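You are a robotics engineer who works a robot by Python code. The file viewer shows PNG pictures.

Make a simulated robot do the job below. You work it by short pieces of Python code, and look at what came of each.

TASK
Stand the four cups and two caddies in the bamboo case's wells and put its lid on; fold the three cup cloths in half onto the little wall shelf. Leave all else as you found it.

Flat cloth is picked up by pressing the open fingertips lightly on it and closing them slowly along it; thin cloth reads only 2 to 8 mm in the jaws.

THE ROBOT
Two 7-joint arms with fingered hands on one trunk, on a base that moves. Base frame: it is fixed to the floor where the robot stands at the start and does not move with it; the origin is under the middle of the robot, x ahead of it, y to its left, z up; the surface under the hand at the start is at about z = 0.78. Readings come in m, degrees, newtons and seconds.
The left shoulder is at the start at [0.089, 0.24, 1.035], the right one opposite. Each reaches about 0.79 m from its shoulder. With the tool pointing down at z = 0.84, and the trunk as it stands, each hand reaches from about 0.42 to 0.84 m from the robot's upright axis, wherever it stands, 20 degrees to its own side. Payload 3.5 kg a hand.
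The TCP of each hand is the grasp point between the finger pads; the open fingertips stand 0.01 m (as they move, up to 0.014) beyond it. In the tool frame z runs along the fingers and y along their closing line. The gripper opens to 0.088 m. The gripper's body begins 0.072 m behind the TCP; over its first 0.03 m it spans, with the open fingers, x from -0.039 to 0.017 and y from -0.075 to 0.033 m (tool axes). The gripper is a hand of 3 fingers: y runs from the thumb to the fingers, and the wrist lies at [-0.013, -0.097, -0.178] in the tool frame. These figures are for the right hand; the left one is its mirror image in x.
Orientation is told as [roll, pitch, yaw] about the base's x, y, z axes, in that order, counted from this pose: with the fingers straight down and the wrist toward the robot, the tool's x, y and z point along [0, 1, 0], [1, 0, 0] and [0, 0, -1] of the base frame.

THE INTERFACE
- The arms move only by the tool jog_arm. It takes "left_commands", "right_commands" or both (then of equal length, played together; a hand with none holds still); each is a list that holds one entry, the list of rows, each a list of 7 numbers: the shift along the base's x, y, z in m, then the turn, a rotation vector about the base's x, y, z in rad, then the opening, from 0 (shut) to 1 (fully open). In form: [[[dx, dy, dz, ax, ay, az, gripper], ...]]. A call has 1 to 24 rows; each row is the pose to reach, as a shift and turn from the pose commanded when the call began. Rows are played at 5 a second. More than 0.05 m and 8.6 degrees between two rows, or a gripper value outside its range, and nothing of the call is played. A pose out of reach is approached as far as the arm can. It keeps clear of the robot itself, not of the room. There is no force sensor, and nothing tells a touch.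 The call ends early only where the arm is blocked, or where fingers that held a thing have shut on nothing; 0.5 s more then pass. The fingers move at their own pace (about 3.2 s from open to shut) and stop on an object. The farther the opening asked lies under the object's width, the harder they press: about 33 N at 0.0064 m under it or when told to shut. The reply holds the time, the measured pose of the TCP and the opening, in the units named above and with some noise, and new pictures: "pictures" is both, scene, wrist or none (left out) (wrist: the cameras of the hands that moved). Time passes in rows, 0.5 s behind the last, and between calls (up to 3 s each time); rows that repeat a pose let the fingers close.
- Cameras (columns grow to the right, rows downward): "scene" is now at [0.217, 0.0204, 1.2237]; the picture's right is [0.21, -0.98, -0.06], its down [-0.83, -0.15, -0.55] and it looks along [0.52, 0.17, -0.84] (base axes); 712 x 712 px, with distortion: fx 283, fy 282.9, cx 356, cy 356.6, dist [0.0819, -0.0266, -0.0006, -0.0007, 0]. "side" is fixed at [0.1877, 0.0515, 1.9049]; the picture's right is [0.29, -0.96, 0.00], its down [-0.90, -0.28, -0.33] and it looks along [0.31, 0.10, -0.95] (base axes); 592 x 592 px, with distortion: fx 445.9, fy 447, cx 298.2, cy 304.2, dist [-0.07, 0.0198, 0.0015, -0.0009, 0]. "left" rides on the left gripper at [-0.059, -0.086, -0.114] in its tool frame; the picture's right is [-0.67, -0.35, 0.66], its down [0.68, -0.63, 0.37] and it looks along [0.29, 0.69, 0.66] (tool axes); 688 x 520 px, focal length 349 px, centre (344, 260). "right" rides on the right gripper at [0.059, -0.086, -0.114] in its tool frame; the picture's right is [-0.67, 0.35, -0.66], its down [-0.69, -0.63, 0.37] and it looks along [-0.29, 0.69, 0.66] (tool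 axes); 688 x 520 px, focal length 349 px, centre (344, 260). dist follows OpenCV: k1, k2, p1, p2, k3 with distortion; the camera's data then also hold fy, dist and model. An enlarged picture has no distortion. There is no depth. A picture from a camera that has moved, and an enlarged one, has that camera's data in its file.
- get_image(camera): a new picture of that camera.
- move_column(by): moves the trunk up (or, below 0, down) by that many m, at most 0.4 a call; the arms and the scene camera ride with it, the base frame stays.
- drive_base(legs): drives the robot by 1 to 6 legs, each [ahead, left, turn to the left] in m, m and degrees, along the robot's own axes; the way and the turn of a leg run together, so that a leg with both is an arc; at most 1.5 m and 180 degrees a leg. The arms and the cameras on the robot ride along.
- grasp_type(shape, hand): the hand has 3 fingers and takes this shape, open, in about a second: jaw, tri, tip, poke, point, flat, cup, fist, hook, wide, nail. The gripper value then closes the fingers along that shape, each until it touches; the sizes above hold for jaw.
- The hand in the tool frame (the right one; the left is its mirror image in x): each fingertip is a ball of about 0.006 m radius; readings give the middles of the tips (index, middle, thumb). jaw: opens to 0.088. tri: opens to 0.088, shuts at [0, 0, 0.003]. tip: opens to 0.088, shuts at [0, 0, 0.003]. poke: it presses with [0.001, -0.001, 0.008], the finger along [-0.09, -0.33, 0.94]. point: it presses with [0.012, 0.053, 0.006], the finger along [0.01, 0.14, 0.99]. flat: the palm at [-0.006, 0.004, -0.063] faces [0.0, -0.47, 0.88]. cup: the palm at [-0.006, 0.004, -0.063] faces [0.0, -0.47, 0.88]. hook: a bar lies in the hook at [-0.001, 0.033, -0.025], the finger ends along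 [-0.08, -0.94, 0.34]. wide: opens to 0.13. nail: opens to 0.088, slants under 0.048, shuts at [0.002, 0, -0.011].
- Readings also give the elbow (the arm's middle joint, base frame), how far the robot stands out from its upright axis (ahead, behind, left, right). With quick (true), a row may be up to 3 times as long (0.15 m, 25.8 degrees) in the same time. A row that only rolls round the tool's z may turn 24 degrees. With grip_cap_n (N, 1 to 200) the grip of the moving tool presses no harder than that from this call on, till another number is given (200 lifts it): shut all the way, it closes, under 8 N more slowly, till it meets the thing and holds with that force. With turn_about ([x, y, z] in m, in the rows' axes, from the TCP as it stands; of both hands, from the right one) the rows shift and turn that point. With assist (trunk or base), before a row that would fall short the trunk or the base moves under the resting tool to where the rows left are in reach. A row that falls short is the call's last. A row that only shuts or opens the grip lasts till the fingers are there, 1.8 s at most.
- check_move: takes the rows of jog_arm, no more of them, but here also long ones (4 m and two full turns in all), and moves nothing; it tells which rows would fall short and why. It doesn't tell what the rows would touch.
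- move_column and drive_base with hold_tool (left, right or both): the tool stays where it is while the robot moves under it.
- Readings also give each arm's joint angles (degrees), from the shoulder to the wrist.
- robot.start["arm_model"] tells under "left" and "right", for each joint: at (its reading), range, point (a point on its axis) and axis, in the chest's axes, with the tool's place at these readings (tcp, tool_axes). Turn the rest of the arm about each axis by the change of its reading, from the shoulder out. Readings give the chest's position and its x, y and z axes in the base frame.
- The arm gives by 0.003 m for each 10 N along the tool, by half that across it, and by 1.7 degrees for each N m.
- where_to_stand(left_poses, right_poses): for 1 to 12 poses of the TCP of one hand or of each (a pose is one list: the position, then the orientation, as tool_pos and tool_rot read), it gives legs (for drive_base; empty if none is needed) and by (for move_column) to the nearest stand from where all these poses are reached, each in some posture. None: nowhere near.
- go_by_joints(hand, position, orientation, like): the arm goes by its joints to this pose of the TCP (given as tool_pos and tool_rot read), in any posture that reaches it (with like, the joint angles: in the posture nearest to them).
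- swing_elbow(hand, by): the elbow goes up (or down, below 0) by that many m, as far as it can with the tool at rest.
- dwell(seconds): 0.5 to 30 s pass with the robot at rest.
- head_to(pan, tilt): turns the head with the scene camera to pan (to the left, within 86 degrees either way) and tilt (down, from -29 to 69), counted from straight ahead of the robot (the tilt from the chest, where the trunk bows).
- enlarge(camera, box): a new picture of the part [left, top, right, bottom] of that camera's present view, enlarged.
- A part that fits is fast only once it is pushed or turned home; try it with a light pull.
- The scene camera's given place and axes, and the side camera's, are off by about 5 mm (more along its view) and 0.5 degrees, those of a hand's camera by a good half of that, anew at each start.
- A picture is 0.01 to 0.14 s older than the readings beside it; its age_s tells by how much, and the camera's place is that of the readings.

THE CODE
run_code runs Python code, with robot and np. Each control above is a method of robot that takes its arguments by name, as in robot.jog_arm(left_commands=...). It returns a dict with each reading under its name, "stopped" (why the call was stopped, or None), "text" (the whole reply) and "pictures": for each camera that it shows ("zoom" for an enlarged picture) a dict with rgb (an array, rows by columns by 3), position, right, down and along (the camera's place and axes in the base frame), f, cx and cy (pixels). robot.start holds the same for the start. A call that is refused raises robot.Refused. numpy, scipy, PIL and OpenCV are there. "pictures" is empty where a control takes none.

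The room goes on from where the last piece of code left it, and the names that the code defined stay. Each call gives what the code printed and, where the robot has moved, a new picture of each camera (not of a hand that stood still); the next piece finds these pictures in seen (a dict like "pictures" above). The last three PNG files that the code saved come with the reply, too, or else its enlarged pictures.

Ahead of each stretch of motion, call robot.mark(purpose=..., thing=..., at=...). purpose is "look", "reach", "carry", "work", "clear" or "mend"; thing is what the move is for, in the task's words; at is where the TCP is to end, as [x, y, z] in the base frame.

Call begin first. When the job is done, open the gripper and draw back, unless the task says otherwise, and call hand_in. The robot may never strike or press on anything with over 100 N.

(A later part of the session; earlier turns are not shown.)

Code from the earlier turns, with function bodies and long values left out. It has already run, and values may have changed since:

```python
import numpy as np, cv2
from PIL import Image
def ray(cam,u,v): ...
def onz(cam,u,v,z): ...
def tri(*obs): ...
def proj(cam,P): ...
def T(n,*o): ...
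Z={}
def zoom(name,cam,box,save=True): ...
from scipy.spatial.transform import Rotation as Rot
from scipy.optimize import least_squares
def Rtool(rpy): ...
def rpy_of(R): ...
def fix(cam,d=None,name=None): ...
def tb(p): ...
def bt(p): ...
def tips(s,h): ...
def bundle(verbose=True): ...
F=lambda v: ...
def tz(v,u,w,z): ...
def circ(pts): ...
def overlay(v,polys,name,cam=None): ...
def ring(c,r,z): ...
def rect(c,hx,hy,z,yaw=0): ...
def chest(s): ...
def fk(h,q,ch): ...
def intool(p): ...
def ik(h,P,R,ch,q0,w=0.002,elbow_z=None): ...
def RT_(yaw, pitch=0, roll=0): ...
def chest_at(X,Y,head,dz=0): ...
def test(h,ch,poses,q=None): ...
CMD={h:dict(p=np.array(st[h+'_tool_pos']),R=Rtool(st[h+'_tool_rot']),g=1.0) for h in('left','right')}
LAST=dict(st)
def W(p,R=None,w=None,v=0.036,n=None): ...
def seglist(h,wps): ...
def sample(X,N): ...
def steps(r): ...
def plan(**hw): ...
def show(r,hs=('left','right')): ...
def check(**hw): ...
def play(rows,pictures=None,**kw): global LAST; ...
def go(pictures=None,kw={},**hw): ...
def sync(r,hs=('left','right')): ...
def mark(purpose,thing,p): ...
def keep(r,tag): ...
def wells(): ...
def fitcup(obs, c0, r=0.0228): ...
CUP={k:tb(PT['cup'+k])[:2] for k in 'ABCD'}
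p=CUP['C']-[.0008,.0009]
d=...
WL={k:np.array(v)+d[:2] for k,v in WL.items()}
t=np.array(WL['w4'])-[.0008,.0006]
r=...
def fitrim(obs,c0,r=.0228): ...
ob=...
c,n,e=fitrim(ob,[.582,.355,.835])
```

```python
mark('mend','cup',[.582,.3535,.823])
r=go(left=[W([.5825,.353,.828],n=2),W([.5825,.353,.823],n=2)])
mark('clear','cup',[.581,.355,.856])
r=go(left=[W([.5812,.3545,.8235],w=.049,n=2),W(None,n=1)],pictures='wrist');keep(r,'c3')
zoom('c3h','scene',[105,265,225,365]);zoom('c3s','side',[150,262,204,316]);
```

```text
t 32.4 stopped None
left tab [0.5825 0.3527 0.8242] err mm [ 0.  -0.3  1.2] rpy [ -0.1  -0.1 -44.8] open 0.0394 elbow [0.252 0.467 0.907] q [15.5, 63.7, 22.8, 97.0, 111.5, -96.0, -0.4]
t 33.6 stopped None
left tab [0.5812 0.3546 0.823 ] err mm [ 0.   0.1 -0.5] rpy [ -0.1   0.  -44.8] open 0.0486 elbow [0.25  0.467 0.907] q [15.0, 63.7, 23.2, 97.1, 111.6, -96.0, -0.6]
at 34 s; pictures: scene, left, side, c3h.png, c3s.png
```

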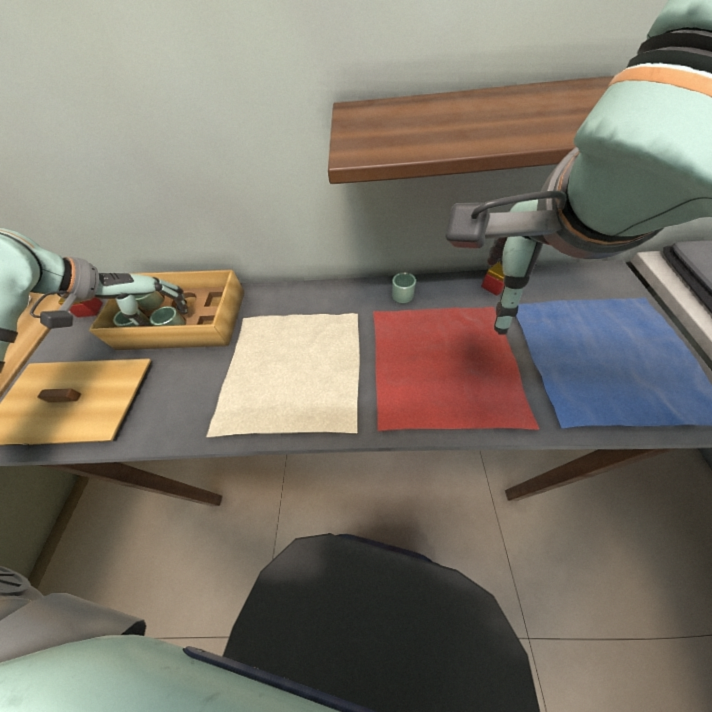

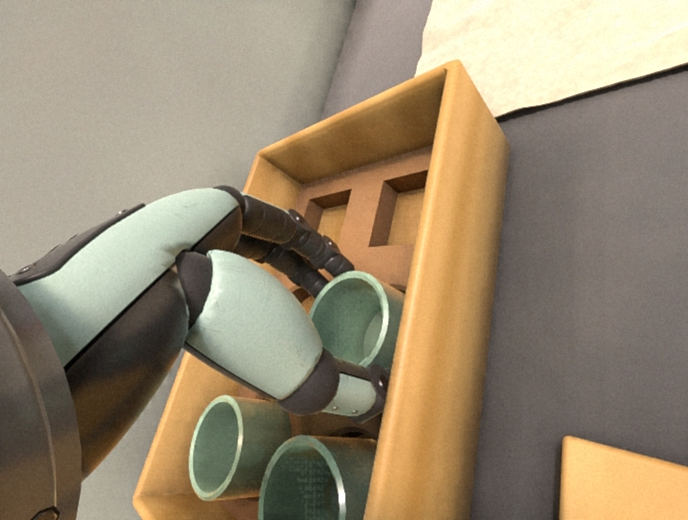

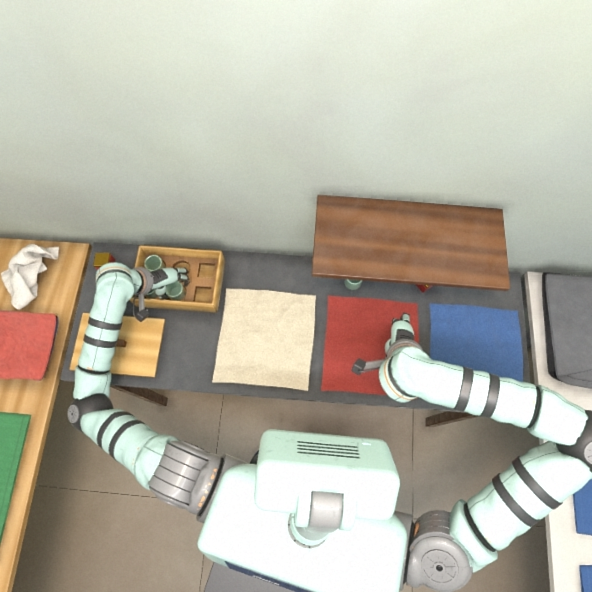

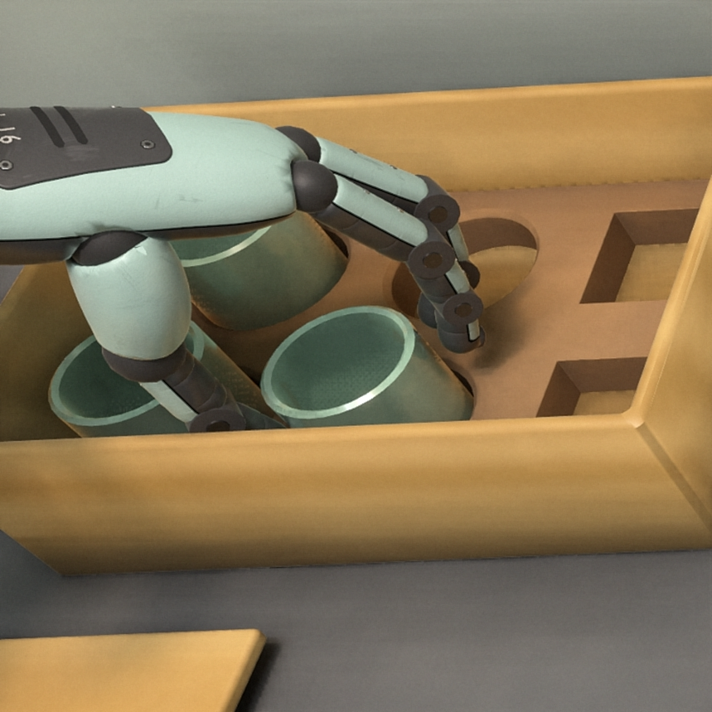

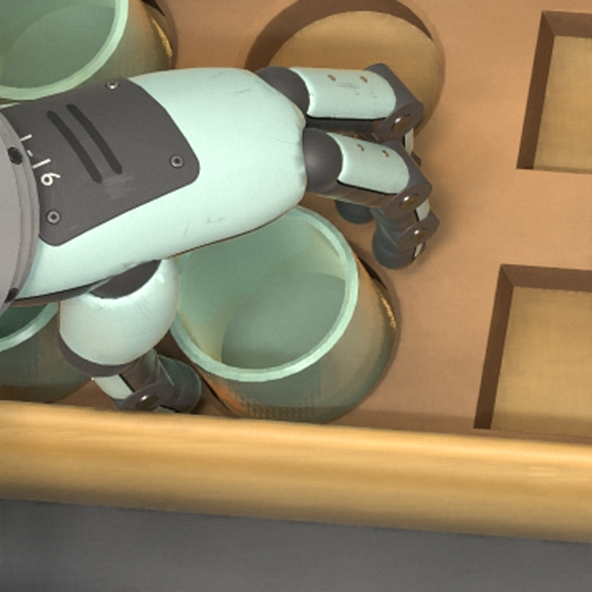

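```python
p=CUP['D']-[.0012,.0002]
wp=[W([.5812,.3545,.853],v=.012),W([.59,.31,.868],w=.056),W([.635,.06,.856],RT_(-45,12),w=.064),W([.65,-.07,.846],RT_(-45,14)),W([*p,.838],v=.02)]
check(left=wp)
mark('reach','cup',[*p,.814])
r=go(left=wp,pictures='wrist');keep(r,'d1')
zoom('d1z','left',[220,20,520,450]);overlay('d1z',[ring(CUP[k],.0228,z) for k in 'D' for z in (.824,.781)]+[rect([.669,-.301],.02,.02,z,41) for z in (.779,.824)],'d1z.png')
zoom('d1s','side',[124,228,232,336]);
```

```text
rows 19
every row is in reach
left fingertips at the last pose, as now bent (base frame): [[0.684, 0.02, 0.842], [0.692, 0.033, 0.842], [0.635, 0.056, 0.828]]
t 38.6 stopped None
left tab [ 0.6539 -0.1067  0.838 ] err mm [-0.  -0.1  0. ] rpy [  0.2 -14.  -45. ] open 0.0621 elbow [0.411 0.213 0.87 ] q [63.4, 25.4, -25.3, 90.8, 57.7, -81.6, 36.9]
at 39 s; pictures: scene, left, side, d1z.png, d1s.png
```

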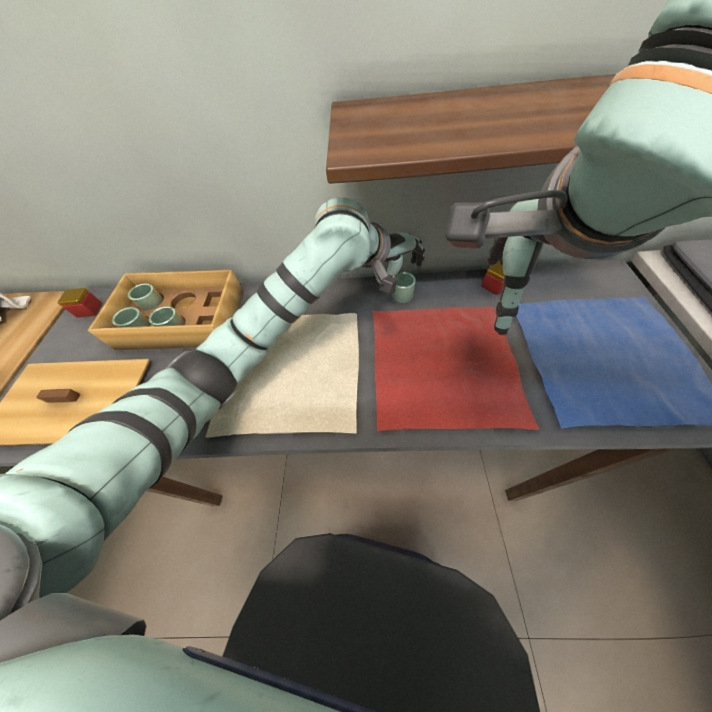

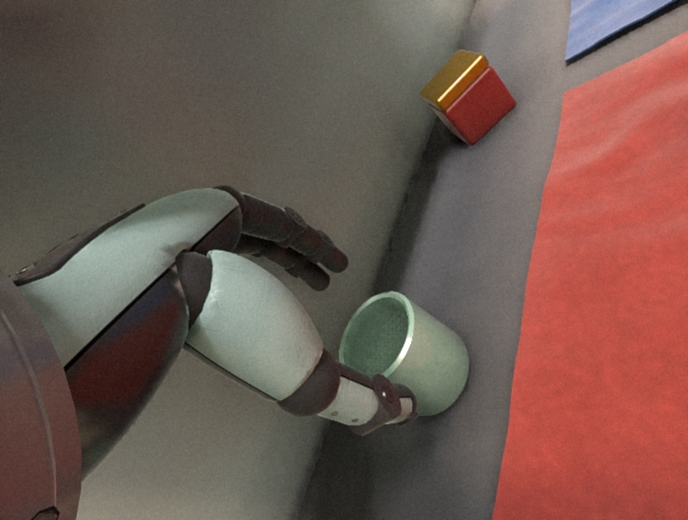

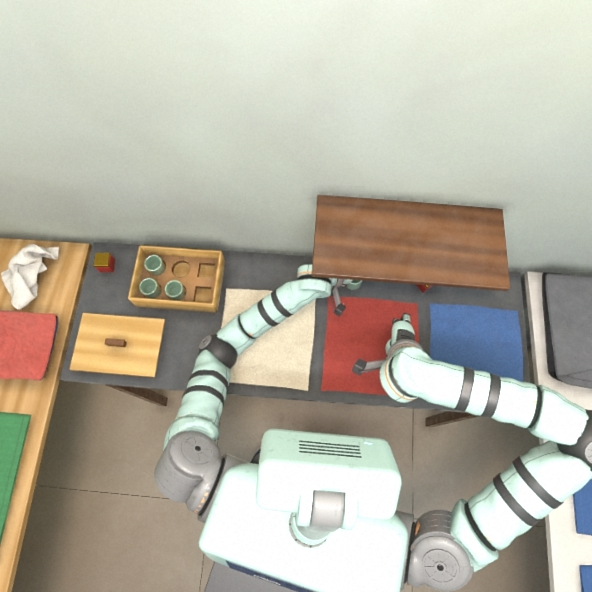

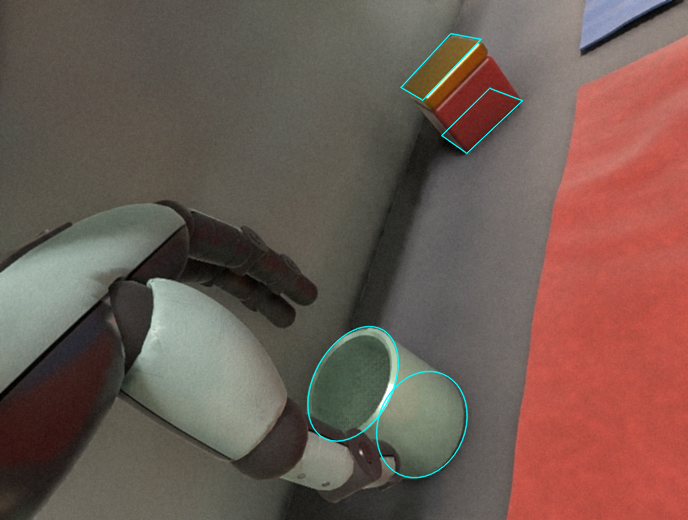

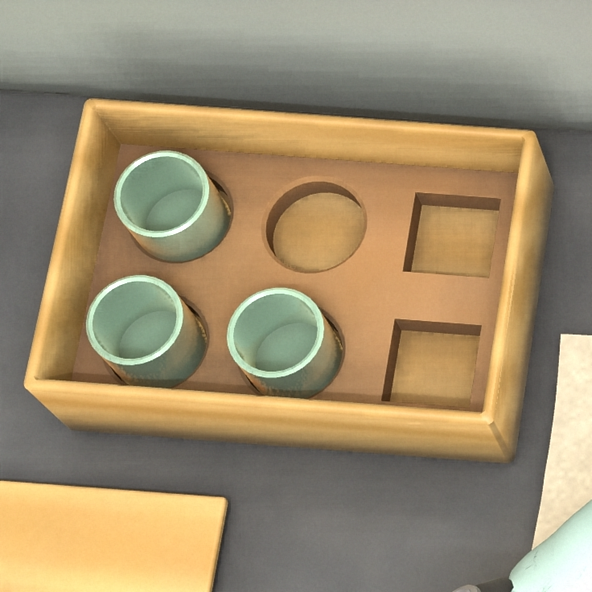

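```python
zoom('d1cad','left',[400,30,540,160])
r=go(left=[W([*p,.8145],v=.010),W(None,w=.035,n=1)]);print(r['left_fingertips'])
assert 0.036<r['left_opening']<0.045
t=np.array(WL['w2'])-[.0012,0]
mark('carry','cup',[*t,.8205])
r=go(left=[W([p[0]-.002,p[1]+.004,.829],v=.008),W([.645,-.02,.85]),W([.645,.20,.892],RT_(-56,14)),W([.646,.32,.892],RT_(-60,14)),W([*t,.868],v=.02),W([*t,.848],v=.012)],pictures='wrist');keep(r,'d2')
print(r['left_fingertips'])
zoom('d2z','left',[250,180,510,440]);zoom('d2h','scene',[115,245,235,345]);zoom('d2s','side',[150,235,210,295]);
```

```text
t 40.5 stopped None
left tab [ 0.6541 -0.1071  0.8148] err mm [ 0.2 -0.4  0.3] rpy [  0.2 -14.  -45. ] open 0.0413 elbow [0.405 0.215 0.861] q [61.4, 24.8, -26.2, 89.6, 55.2, -77.9, 34.9]
[[-0.0051, 0.0269, 0.0037], [0.0103, 0.0276, 0.0028], [-0.0003, -0.0271, 0.0018]]
t 45.8 stopped None
left tab [0.6463 0.356  0.8485] err mm [-0.2 -0.8  0.5] rpy [  0.1 -14.2 -59.9] open 0.0402 elbow [0.313 0.438 0.915] q [32.9, 62.4, 18.5, 71.6, 127.2, -101.9, -26.1]
[[-0.0034, 0.0261, 0.003], [0.0094, 0.026, 0.0032], [-0.0015, -0.0269, 0.0022]]
at 46 s; pictures: scene, left, side, d2z.png, d2h.png, d2s.png
```

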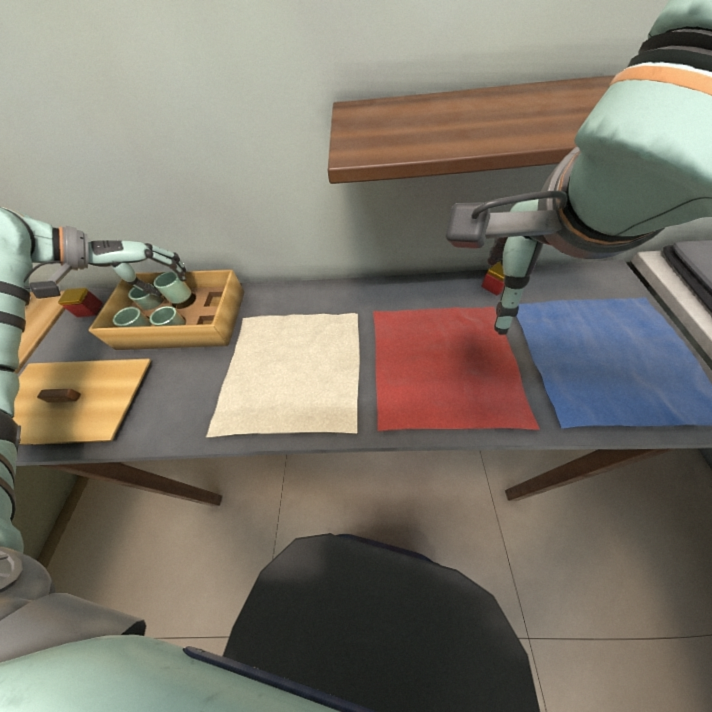

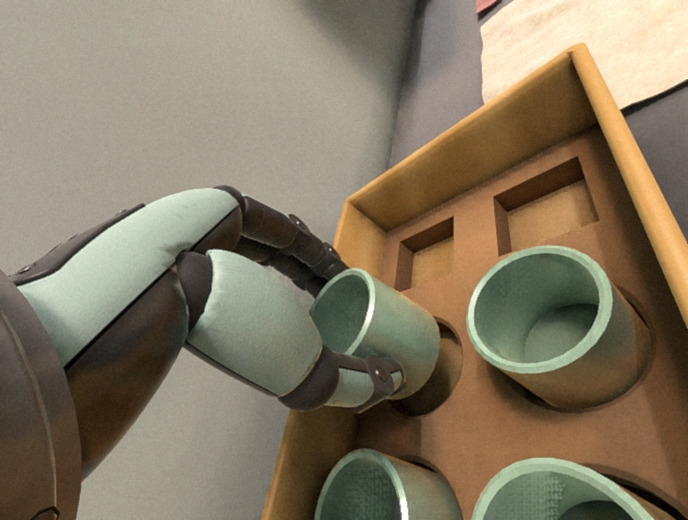

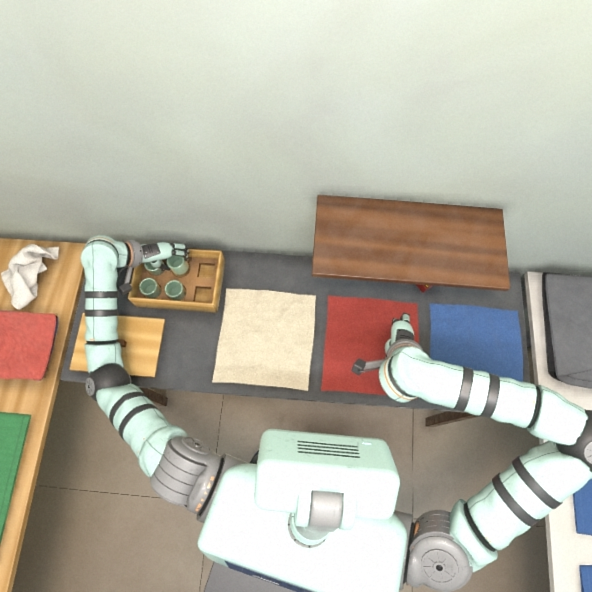

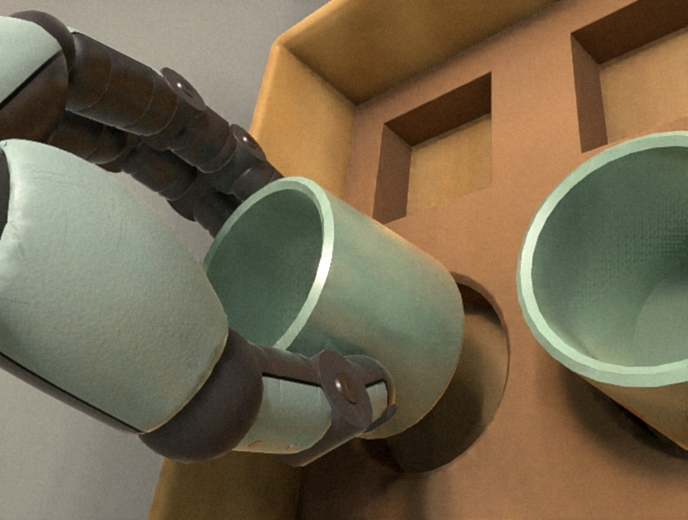

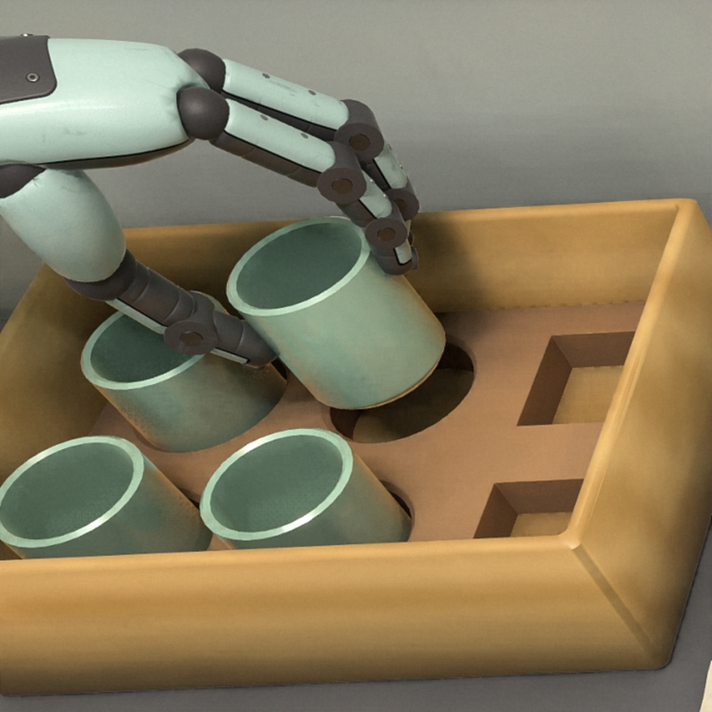

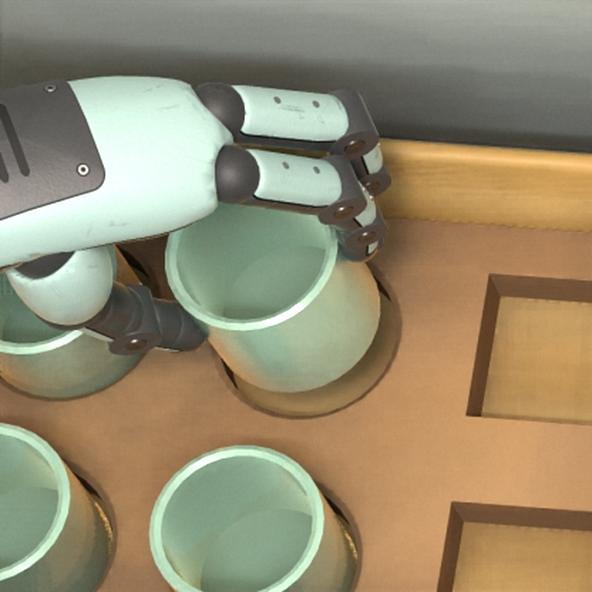

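```python
ob=[('d2z',*q) for q in [(298,177),(325,192),(335,235),(320,295),(290,346),(250,197),(208,255)]]+[('d2h',*q) for q in [(227,290),(262,318),(320,301),(369,248),(335,216),(265,238)]]+[('d2s',*q) for q in [(165,262),(185,308),(240,331),(305,307),(338,250)]]
c,n,e=fitrim(ob,[.647,.356,.857]);print(c,n,np.degrees(np.arccos(n[2])),e);print('foot',c-n*.045,'well',WL['w2'])
def tring(c,n,r): 
    Q=Rot.align_vectors([n],[[0,0,1]])[0].as_matrix();return ring([0,0],r,0)@Q.T+c
for v in('d2z','d2h','d2s'): overlay(v,[tring(c,n,.0226),tring(c-n*.042,n,.0226),ring(WL['w2'],.025,.8002),rect(WL['w5'],.0213,.0213,.8014)],v+'.png')
```

```text
[0.6471 0.3571 0.8568] [0.0061 0.0567 0.9984] 3.2681186910320768 [-0.6 -1.1 -1.5 -1.6 -0.7  0.5  0.9  0.   1.9  1.2 -0.1 -1.1 -1.   0.9  0.5  0.4 -0.2 -0.2]
foot [0.6468 0.3546 0.8119] well [0.6477 0.3567]
at 46 s; pictures: d2z.png, d2h.png, d2s.png
```

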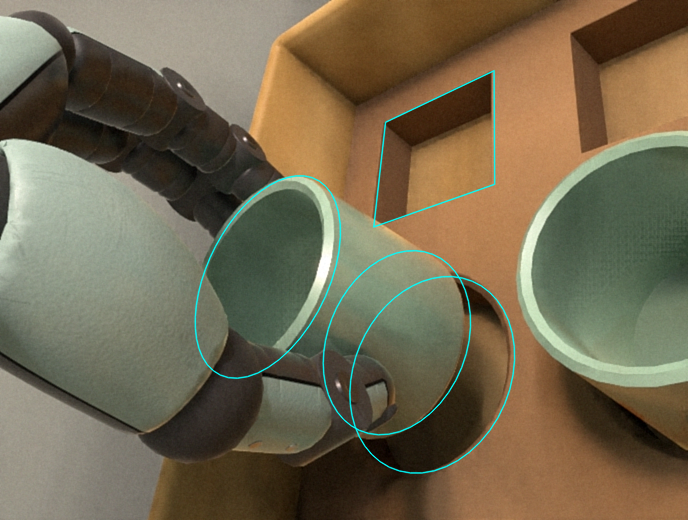

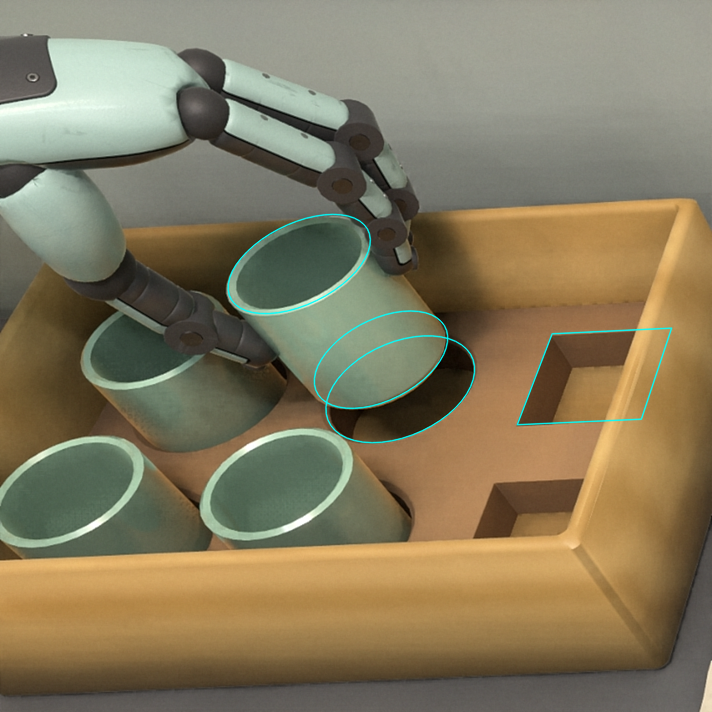

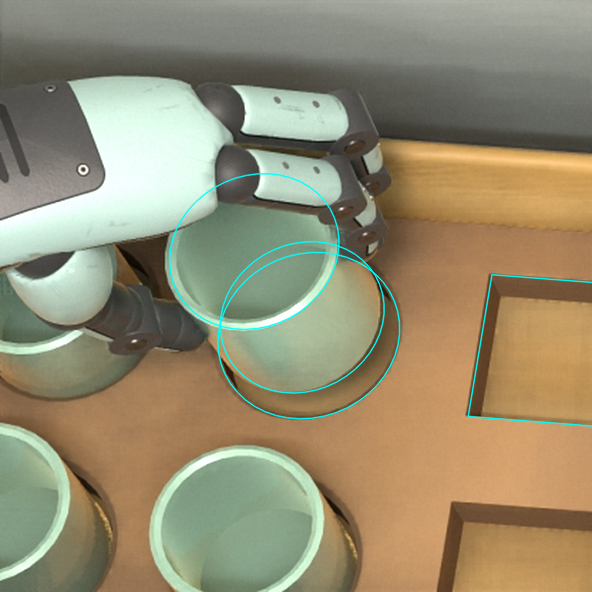

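```python
t=np.array([.6474,.3567])
r=go(left=[W([*t,.84],RT_(-60,12),n=2),W([*t,.8212],v=.006)])
e=tb(np.array(r['left_tool_pos'])-CMD['left']['p']);assert abs(e[2])<.0025
mark('clear','cup',[*t,.86])
r=go(left=[W([t[0]-.0007,t[1],.8215],w=.049,n=2),W(None,n=1)],pictures='wrist');keep(r,'d3')
Image.fromarray(Z['d1cad']['rgb']).save('d1cad.png')
zoom('d3h','scene',[115,245,235,345]);
```

```text
t 47.3 stopped None
left tab [0.6474 0.3563 0.8216] err mm [ 0.  -0.4  0.4] rpy [  0.  -12.1 -59.9] open 0.0402 elbow [0.314 0.433 0.907] q [32.8, 60.6, 17.0, 70.4, 124.2, -100.9, -28.3]
t 48.6 stopped None
left tab [0.6469 0.356  0.8217] err mm [ 0.2 -0.7  0.2] rpy [  0.  -12.1 -59.9] open 0.0486 elbow [0.313 0.433 0.907] q [32.6, 60.6, 17.1, 70.6, 124.2, -100.8, -28.3]
at 49 s; pictures: scene, left, side, d1cad.png, d3h.png
```

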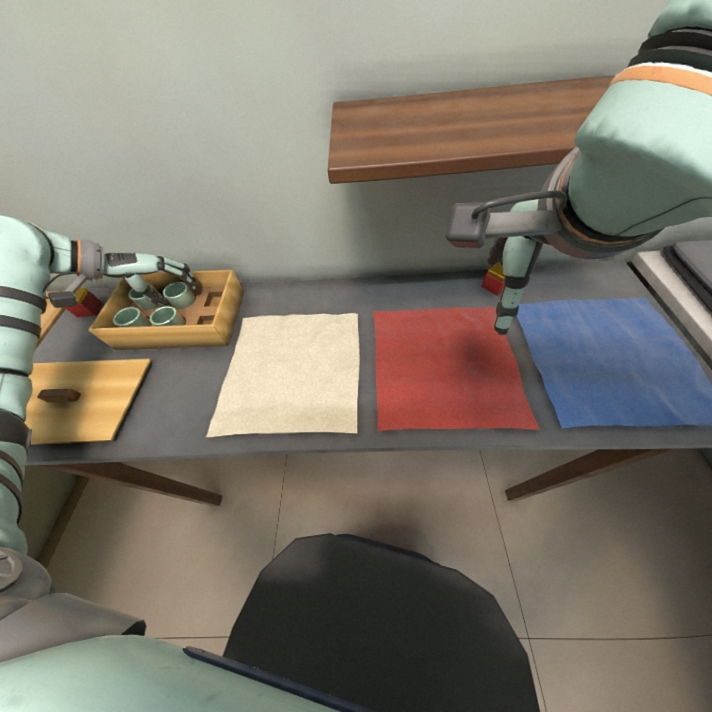

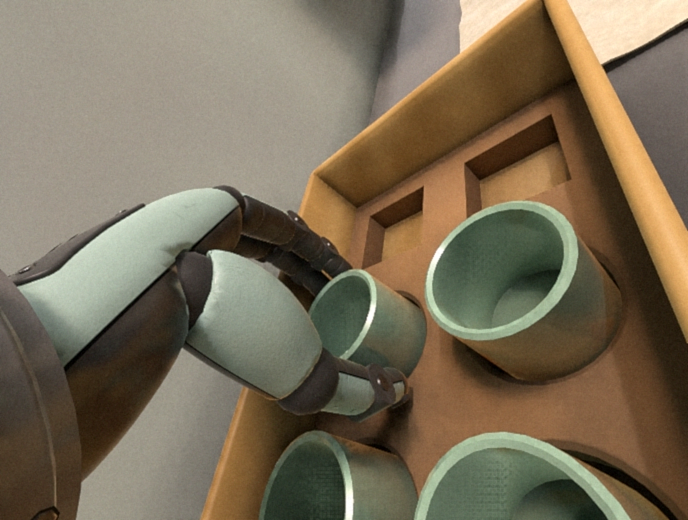

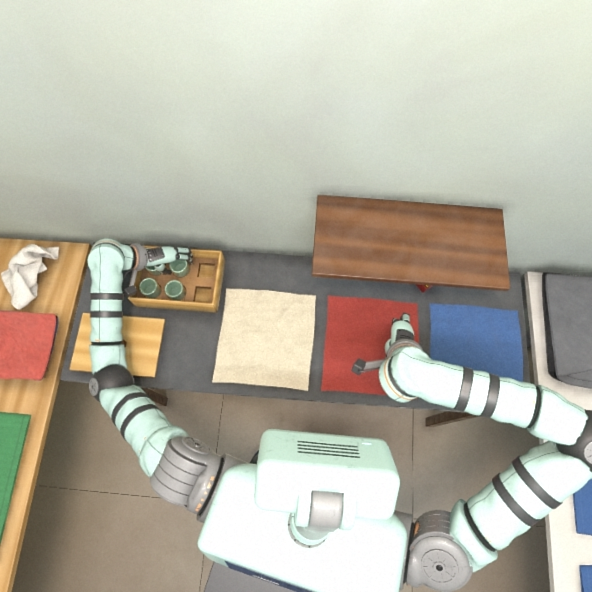

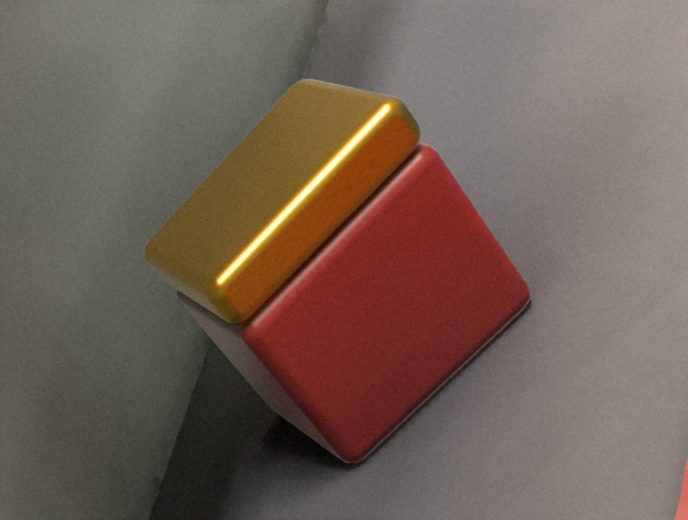

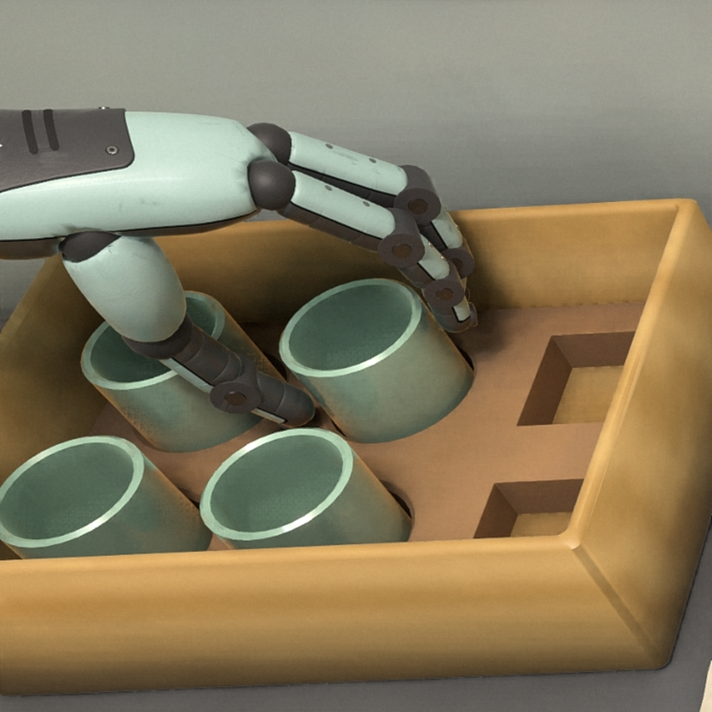

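```python
from scipy.spatial import ConvexHull
def boxpts(x,Rm=None):
    # x: X,Y,z0,yaw,half,height ; rounded box (r=2mm) surface points
    X,Y,z0,yaw,h,H=x[:6];rr=.002
    s=np.array([[a,b,c] for a in(-1,1) for b in(-1,1) for c in(-1,1)])*[h-rr,h-rr,H/2-rr]
    R=Rot.from_euler('z',yaw,degrees=True).as_matrix()
    if len(x)>6: R=Rot.from_rotvec(np.radians([x[6],x[7],0])).as_matrix()@R
    return ((s[:,None]+SPH[None]*rr).reshape(-1,3)+[0,0,H/2])@R.T+[X,Y,z0]
i=np.arange(120)+.5;ph=np.arccos(1-2*i/120);th=np.pi*(1+5**.5)*i;SPH=np.c_[np.cos(th)*np.sin(ph),np.sin(th)*np.sin(ph),np.cos(ph)]
def silres(x,obs):
    res=[]
    for v,pts in obs.items():
        c=F(v);q=proj(c,bt(boxpts(x)));E=ConvexHull(q).equations
        sc=np.linalg.norm(bt(x[:3])-c['position'])/c['f']*1000
        res+=list((np.array(pts)@E[:,:2].T+E[:,2]).max(1)*sc)
    return np.array(res)
def fitbox(obs,x0,sig):
    x0=np.array(x0,float);sig=np.array(sig,float)
    s=least_squares(lambda d:np.r_[silres(x0+d*sig,obs)/.4,d],np.zeros(len(x0)),diff_step=None,x_scale=1.)
    x=x0+s.x*sig;print(x,silres(x,obs).round(1));return x
def drawbox(v,x,name):
    c=F(v);q=proj(c,bt(boxpts(x)));im=np.ascontiguousarray(c['rgb']).copy()
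    cv2.polylines(im,[(q[ConvexHull(q).vertices]*16).astype(np.int32)],True,(0,255,255),1,cv2.LINE_AA,4);Image.fromarray(im).save(name)
CAD2=fitbox({'d1cad':[(225,163),(180,212),(275,107),(350,87),(460,185),(505,255),(480,350),(400,425),(290,420),(215,335)],'r_cad':[(250,175),(222,250),(240,310),(320,322),(380,298),(360,130)],'H3':[(145,234),(133,205)]},[.669,-.301,.779,41,.0195,.046],[.01,.01,.001,10,.002,.003])
CAD1=fitbox({'s_cad':[(208,295),(275,237),(365,272),(382,345),(315,400),(235,378)],'l_cad':[(210,270),(183,415),(320,474),(430,395),(446,260),(360,196)],'b2h':[(95,345),(112,388),(60,427),(15,413),(30,313)]},[.65,.57,.779,6,.0195,.046],[.01,.01,.001,10,.002,.003])
drawbox('d1cad',CAD2,'x1.png');drawbox('r_cad',CAD2,'x2.png');drawbox('l_cad',CAD1,'x3.png')
y2=CAD2[3]-90
for pit in (14,20):
  check(left=[W([.6467,.3567,.86]),W([.62,.0,.86],RT_(y2,pit)),W([*CAD2[:2],.84]),W([*CAD2[:2],.814])])
check(left=[W([.6467,.3567,.86]),W([*CAD1[:2],.86],RT_(CAD1[3],12)),W([*CAD1[:2],.814])])
```

```text
[ 0.6675 -0.2995  0.7786 41.2625  0.0196  0.0449] [-0.3 -0.3  0.   0.5  0.3 -0.1  0.8  0.7  0.2 -0.6 -0.6 -1.2 -0.4 -0.2 -0.3  0.5 -0.4  0.8]
[ 0.6486  0.5688  0.7795 -7.8597  0.0197  0.0435] [ 0.1  0.3  0.5  0.3 -0.5  0.9 -1.   0.5  1.9 -0.1  0.8  0.7 -0.6 -1.5  1.4 -3.3  0.1]
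rows 22
every row is in reach
left fingertips at the last pose, as now bent (base frame): [[0.739, -0.166, 0.818], [0.747, -0.155, 0.818], [0.694, -0.127, 0.804]]
rows 22
every row is in reach
left fingertips at the last pose, as now bent (base frame): [[0.738, -0.166, 0.822], [0.746, -0.155, 0.822], [0.695, -0.128, 0.801]]
rows 14
every row is in reach
left fingertips at the last pose, as now bent (base frame): [[0.537, 0.695, 0.817], [0.536, 0.709, 0.817], [0.477, 0.695, 0.805]]
at 49 s; pictures: scene, side, x1.png, x2.png, x3.png
```

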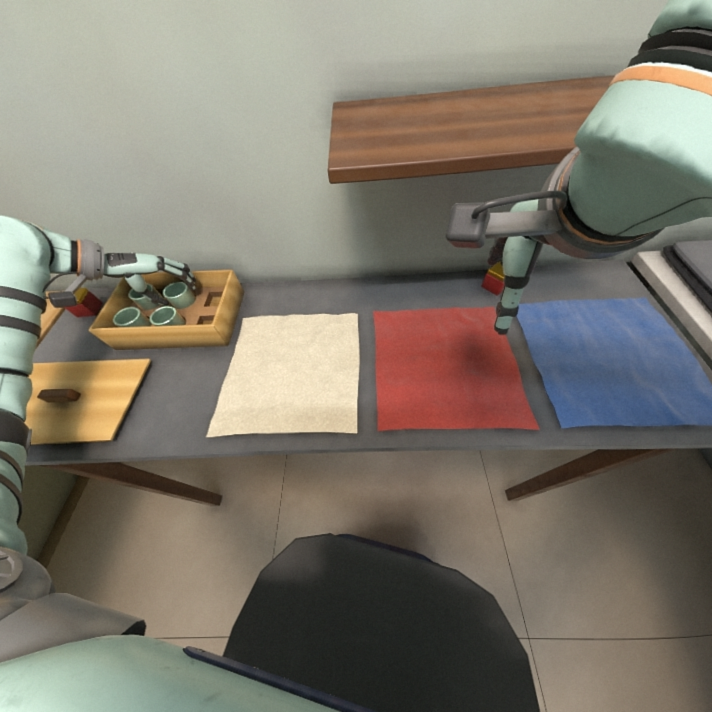

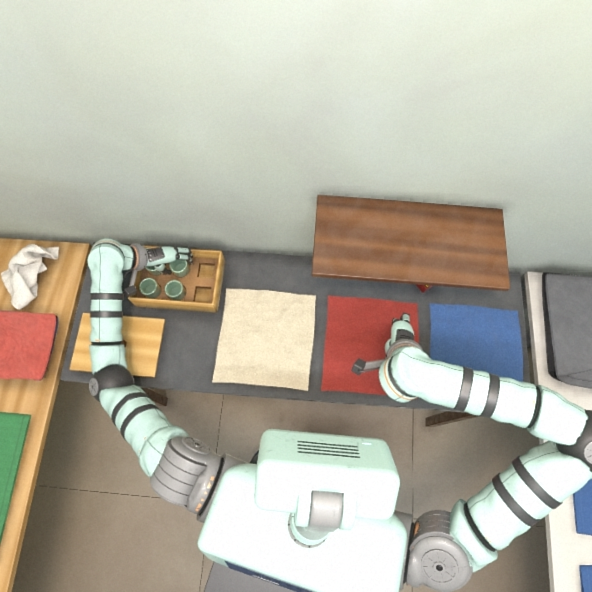

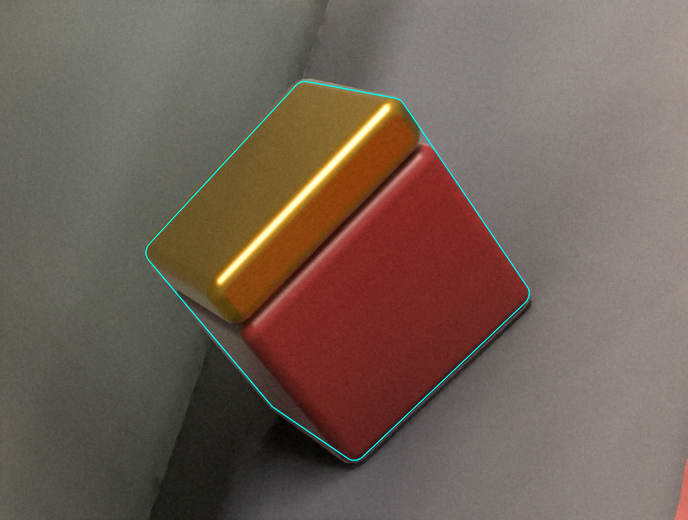

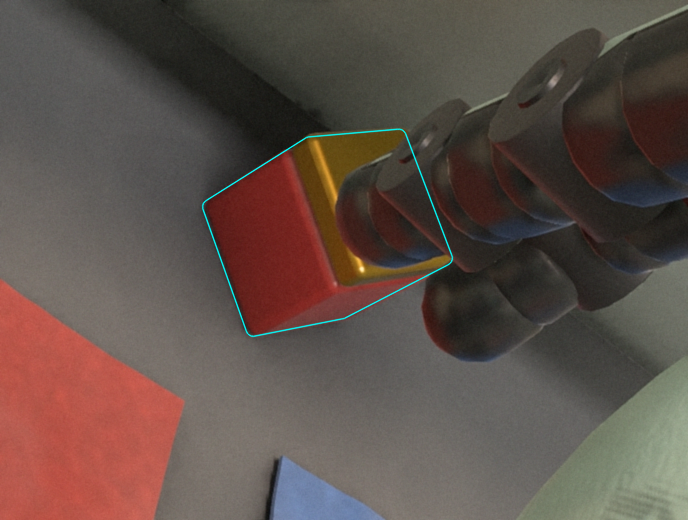

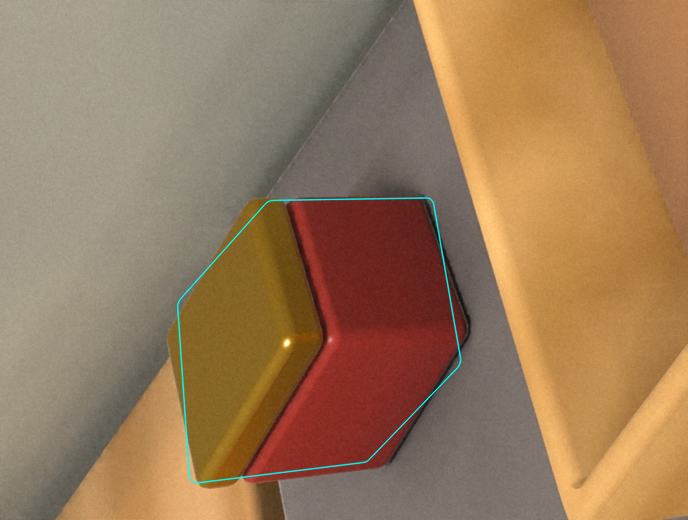

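```python
CAD1=fitbox({'s_cad':[(213,252),(203,335),(230,238),(320,237),(350,255),(380,286),(386,305),(377,385),(275,400),(360,399),(222,365),(252,393)],'l_cad':[(243,210),(175,328),(170,360),(192,465),(260,481),(375,468),(395,452),(460,345),(464,312),(430,212),(310,197),(410,196)]},[.6495,.5695,.779,6,.0195,.045],[.01,.01,.001,10,.001,.002])
y1=CAD1[3];Rg=RT_(y1,16)
p=CAD1[:2]-tb(Rg@np.array([.001,0,.003]))[:2]
mark('reach','caddy',[*p,.8147])
r=go(left=[W([t[0]-.001,t[1],.858],v=.012),W([.646,.42,.874],RT_(-38,14),w=.056),W([p[0],p[1]-.015,.864],RT_(y1-6,16),w=.06),W([*p,.845],Rg,v=.02)],pictures='wrist');keep(r,'e1')
zoom('e1z','left',[290,250,520,450]);drawbox('e1z',CAD1,'e1z.png')
zoom('e1s','side',[124,228,232,336]);
```

```text
[0.6489 0.5691 0.778  6.0869 0.0197 0.0457] [ 0.4 -0.1  0.5  0.1  0.1  0.5  0.3  0.5 -0.4 -0.1 -0.3 -0.3 -0.4 -1.3  0.3  0.7 -0.1  0.3  0.  -0.2 -0.3  0.5 -0.3 -0.4]
t 52.3 stopped None
left tab [0.6482 0.5683 0.8452] err mm [-0.   0.3  0.2] rpy [  0.1 -16.    6.1] open 0.0591 elbow [0.243 0.472 0.911] q [13.5, 63.6, 35.9, 74.7, 79.7, -67.5, 8.7]
at 52 s; pictures: scene, left, side, e1z.png, e1s.png
```

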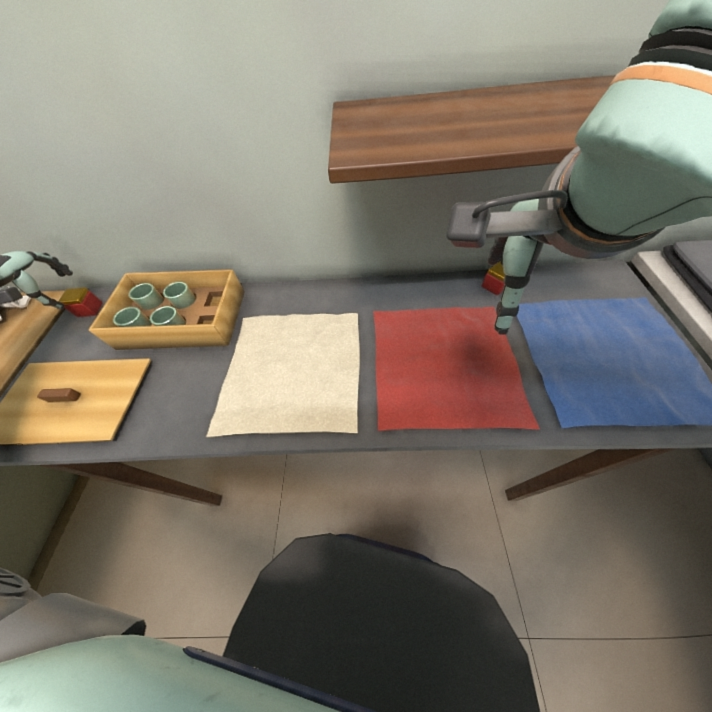

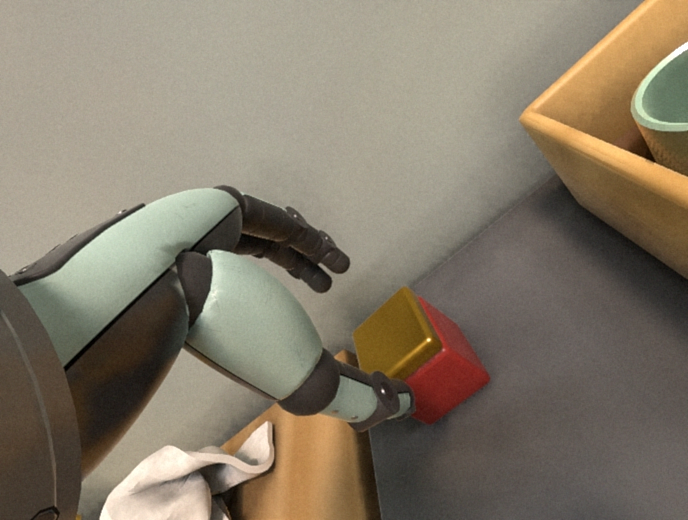

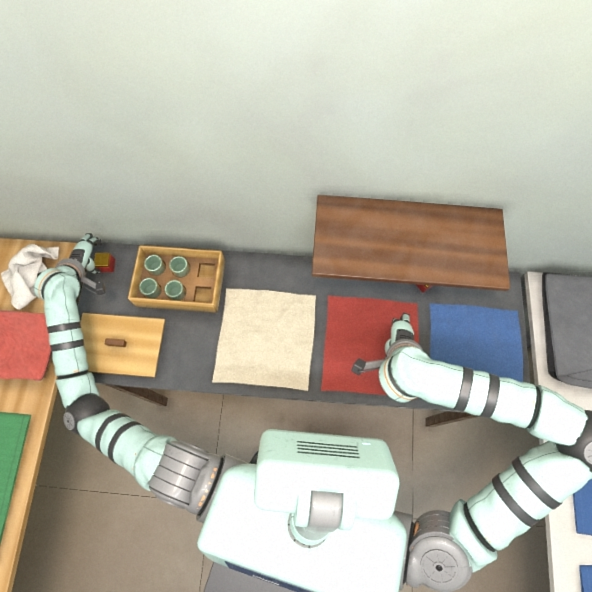

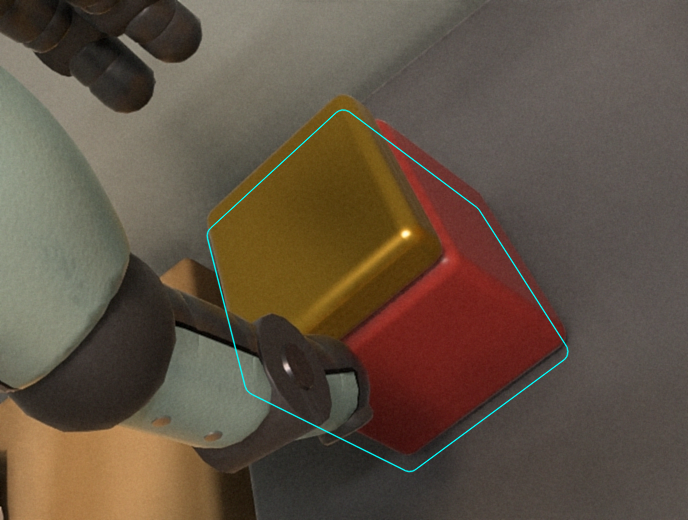

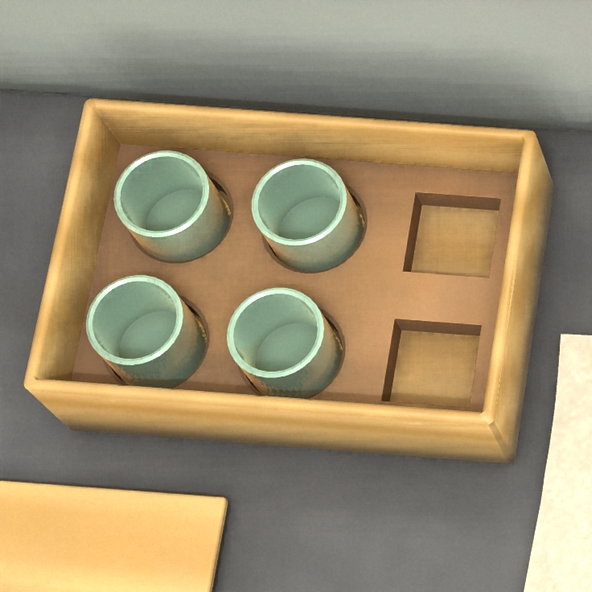

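```python
CAD1=fitbox({'e1z':[(330,100),(215,208),(209,235),(222,298),(395,128),(470,183),(490,205),(563,318),(555,346),(425,448),(395,448),(365,432)]},CAD1,[.005,.005,.0005,4,.0003,.0005])
y1=CAD1[3];Rg=RT_(y1,16)
p=CAD1[:2]-tb(Rg@np.array([.001,0,.003]))[:2]
r=go(left=[W([*p,.8145],Rg,v=.010),W(None,w=.029,n=1)]);print(r['left_fingertips'])
assert 0.032<r['left_opening']<0.042
Rp=RT_(0,16);t=np.array(WL['w5'])-tb(Rp@np.array([.001,0,.003]))[:2]
mark('carry','caddy',[*t,.8205])
r=go(left=[W([p[0]-.002,p[1]-.005,.862],v=.02),W([.647,.50,.892]),W([.646,.325,.892],Rp),W([*t,.868],v=.02),W([*t,.846],v=.012)],pictures='wrist');keep(r,'e2')
print(r['left_fingertips'])
zoom('e2z','left',[270,220,510,440]);zoom('e2h','scene',[150,245,250,335]);zoom('e2s','side',[175,235,235,295]);
```

```text
[0.6519 0.5676 0.7783 6.6253 0.0201 0.0461] [-0.3 -0.3  0.1  1.  -0.1  0.3  0.5 -0.1 -0.3  0.3 -0.1 -0.3]
t 54.8 stopped None
left tab [0.6509 0.5663 0.8145] err mm [-0.3 -0.2  0. ] rpy [  0.1 -15.9   6.5] open 0.0362 elbow [0.242 0.465 0.897] q [14.1, 60.8, 34.1, 73.5, 76.8, -63.8, 6.6]
[[-0.0052, 0.0237, 0.0027], [0.009, 0.0246, 0.0031], [-0.0001, -0.0262, 0.0022]]
t 58.2 stopped None
left tab [0.647  0.2857 0.8468] err mm [-0.3 -0.8  0.8] rpy [  0.2 -15.8   0. ] open 0.0359 elbow [0.278 0.447 0.893] q [22.7, 61.3, 6.8, 115.1, 58.7, -83.9, 62.5]
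[[-0.0044, 0.0221, 0.0032], [0.0093, 0.0227, 0.0022], [0.001, -0.0278, 0.0022]]
at 58 s; pictures: scene, left, side, e2z.png, e2h.png, e2s.png
```

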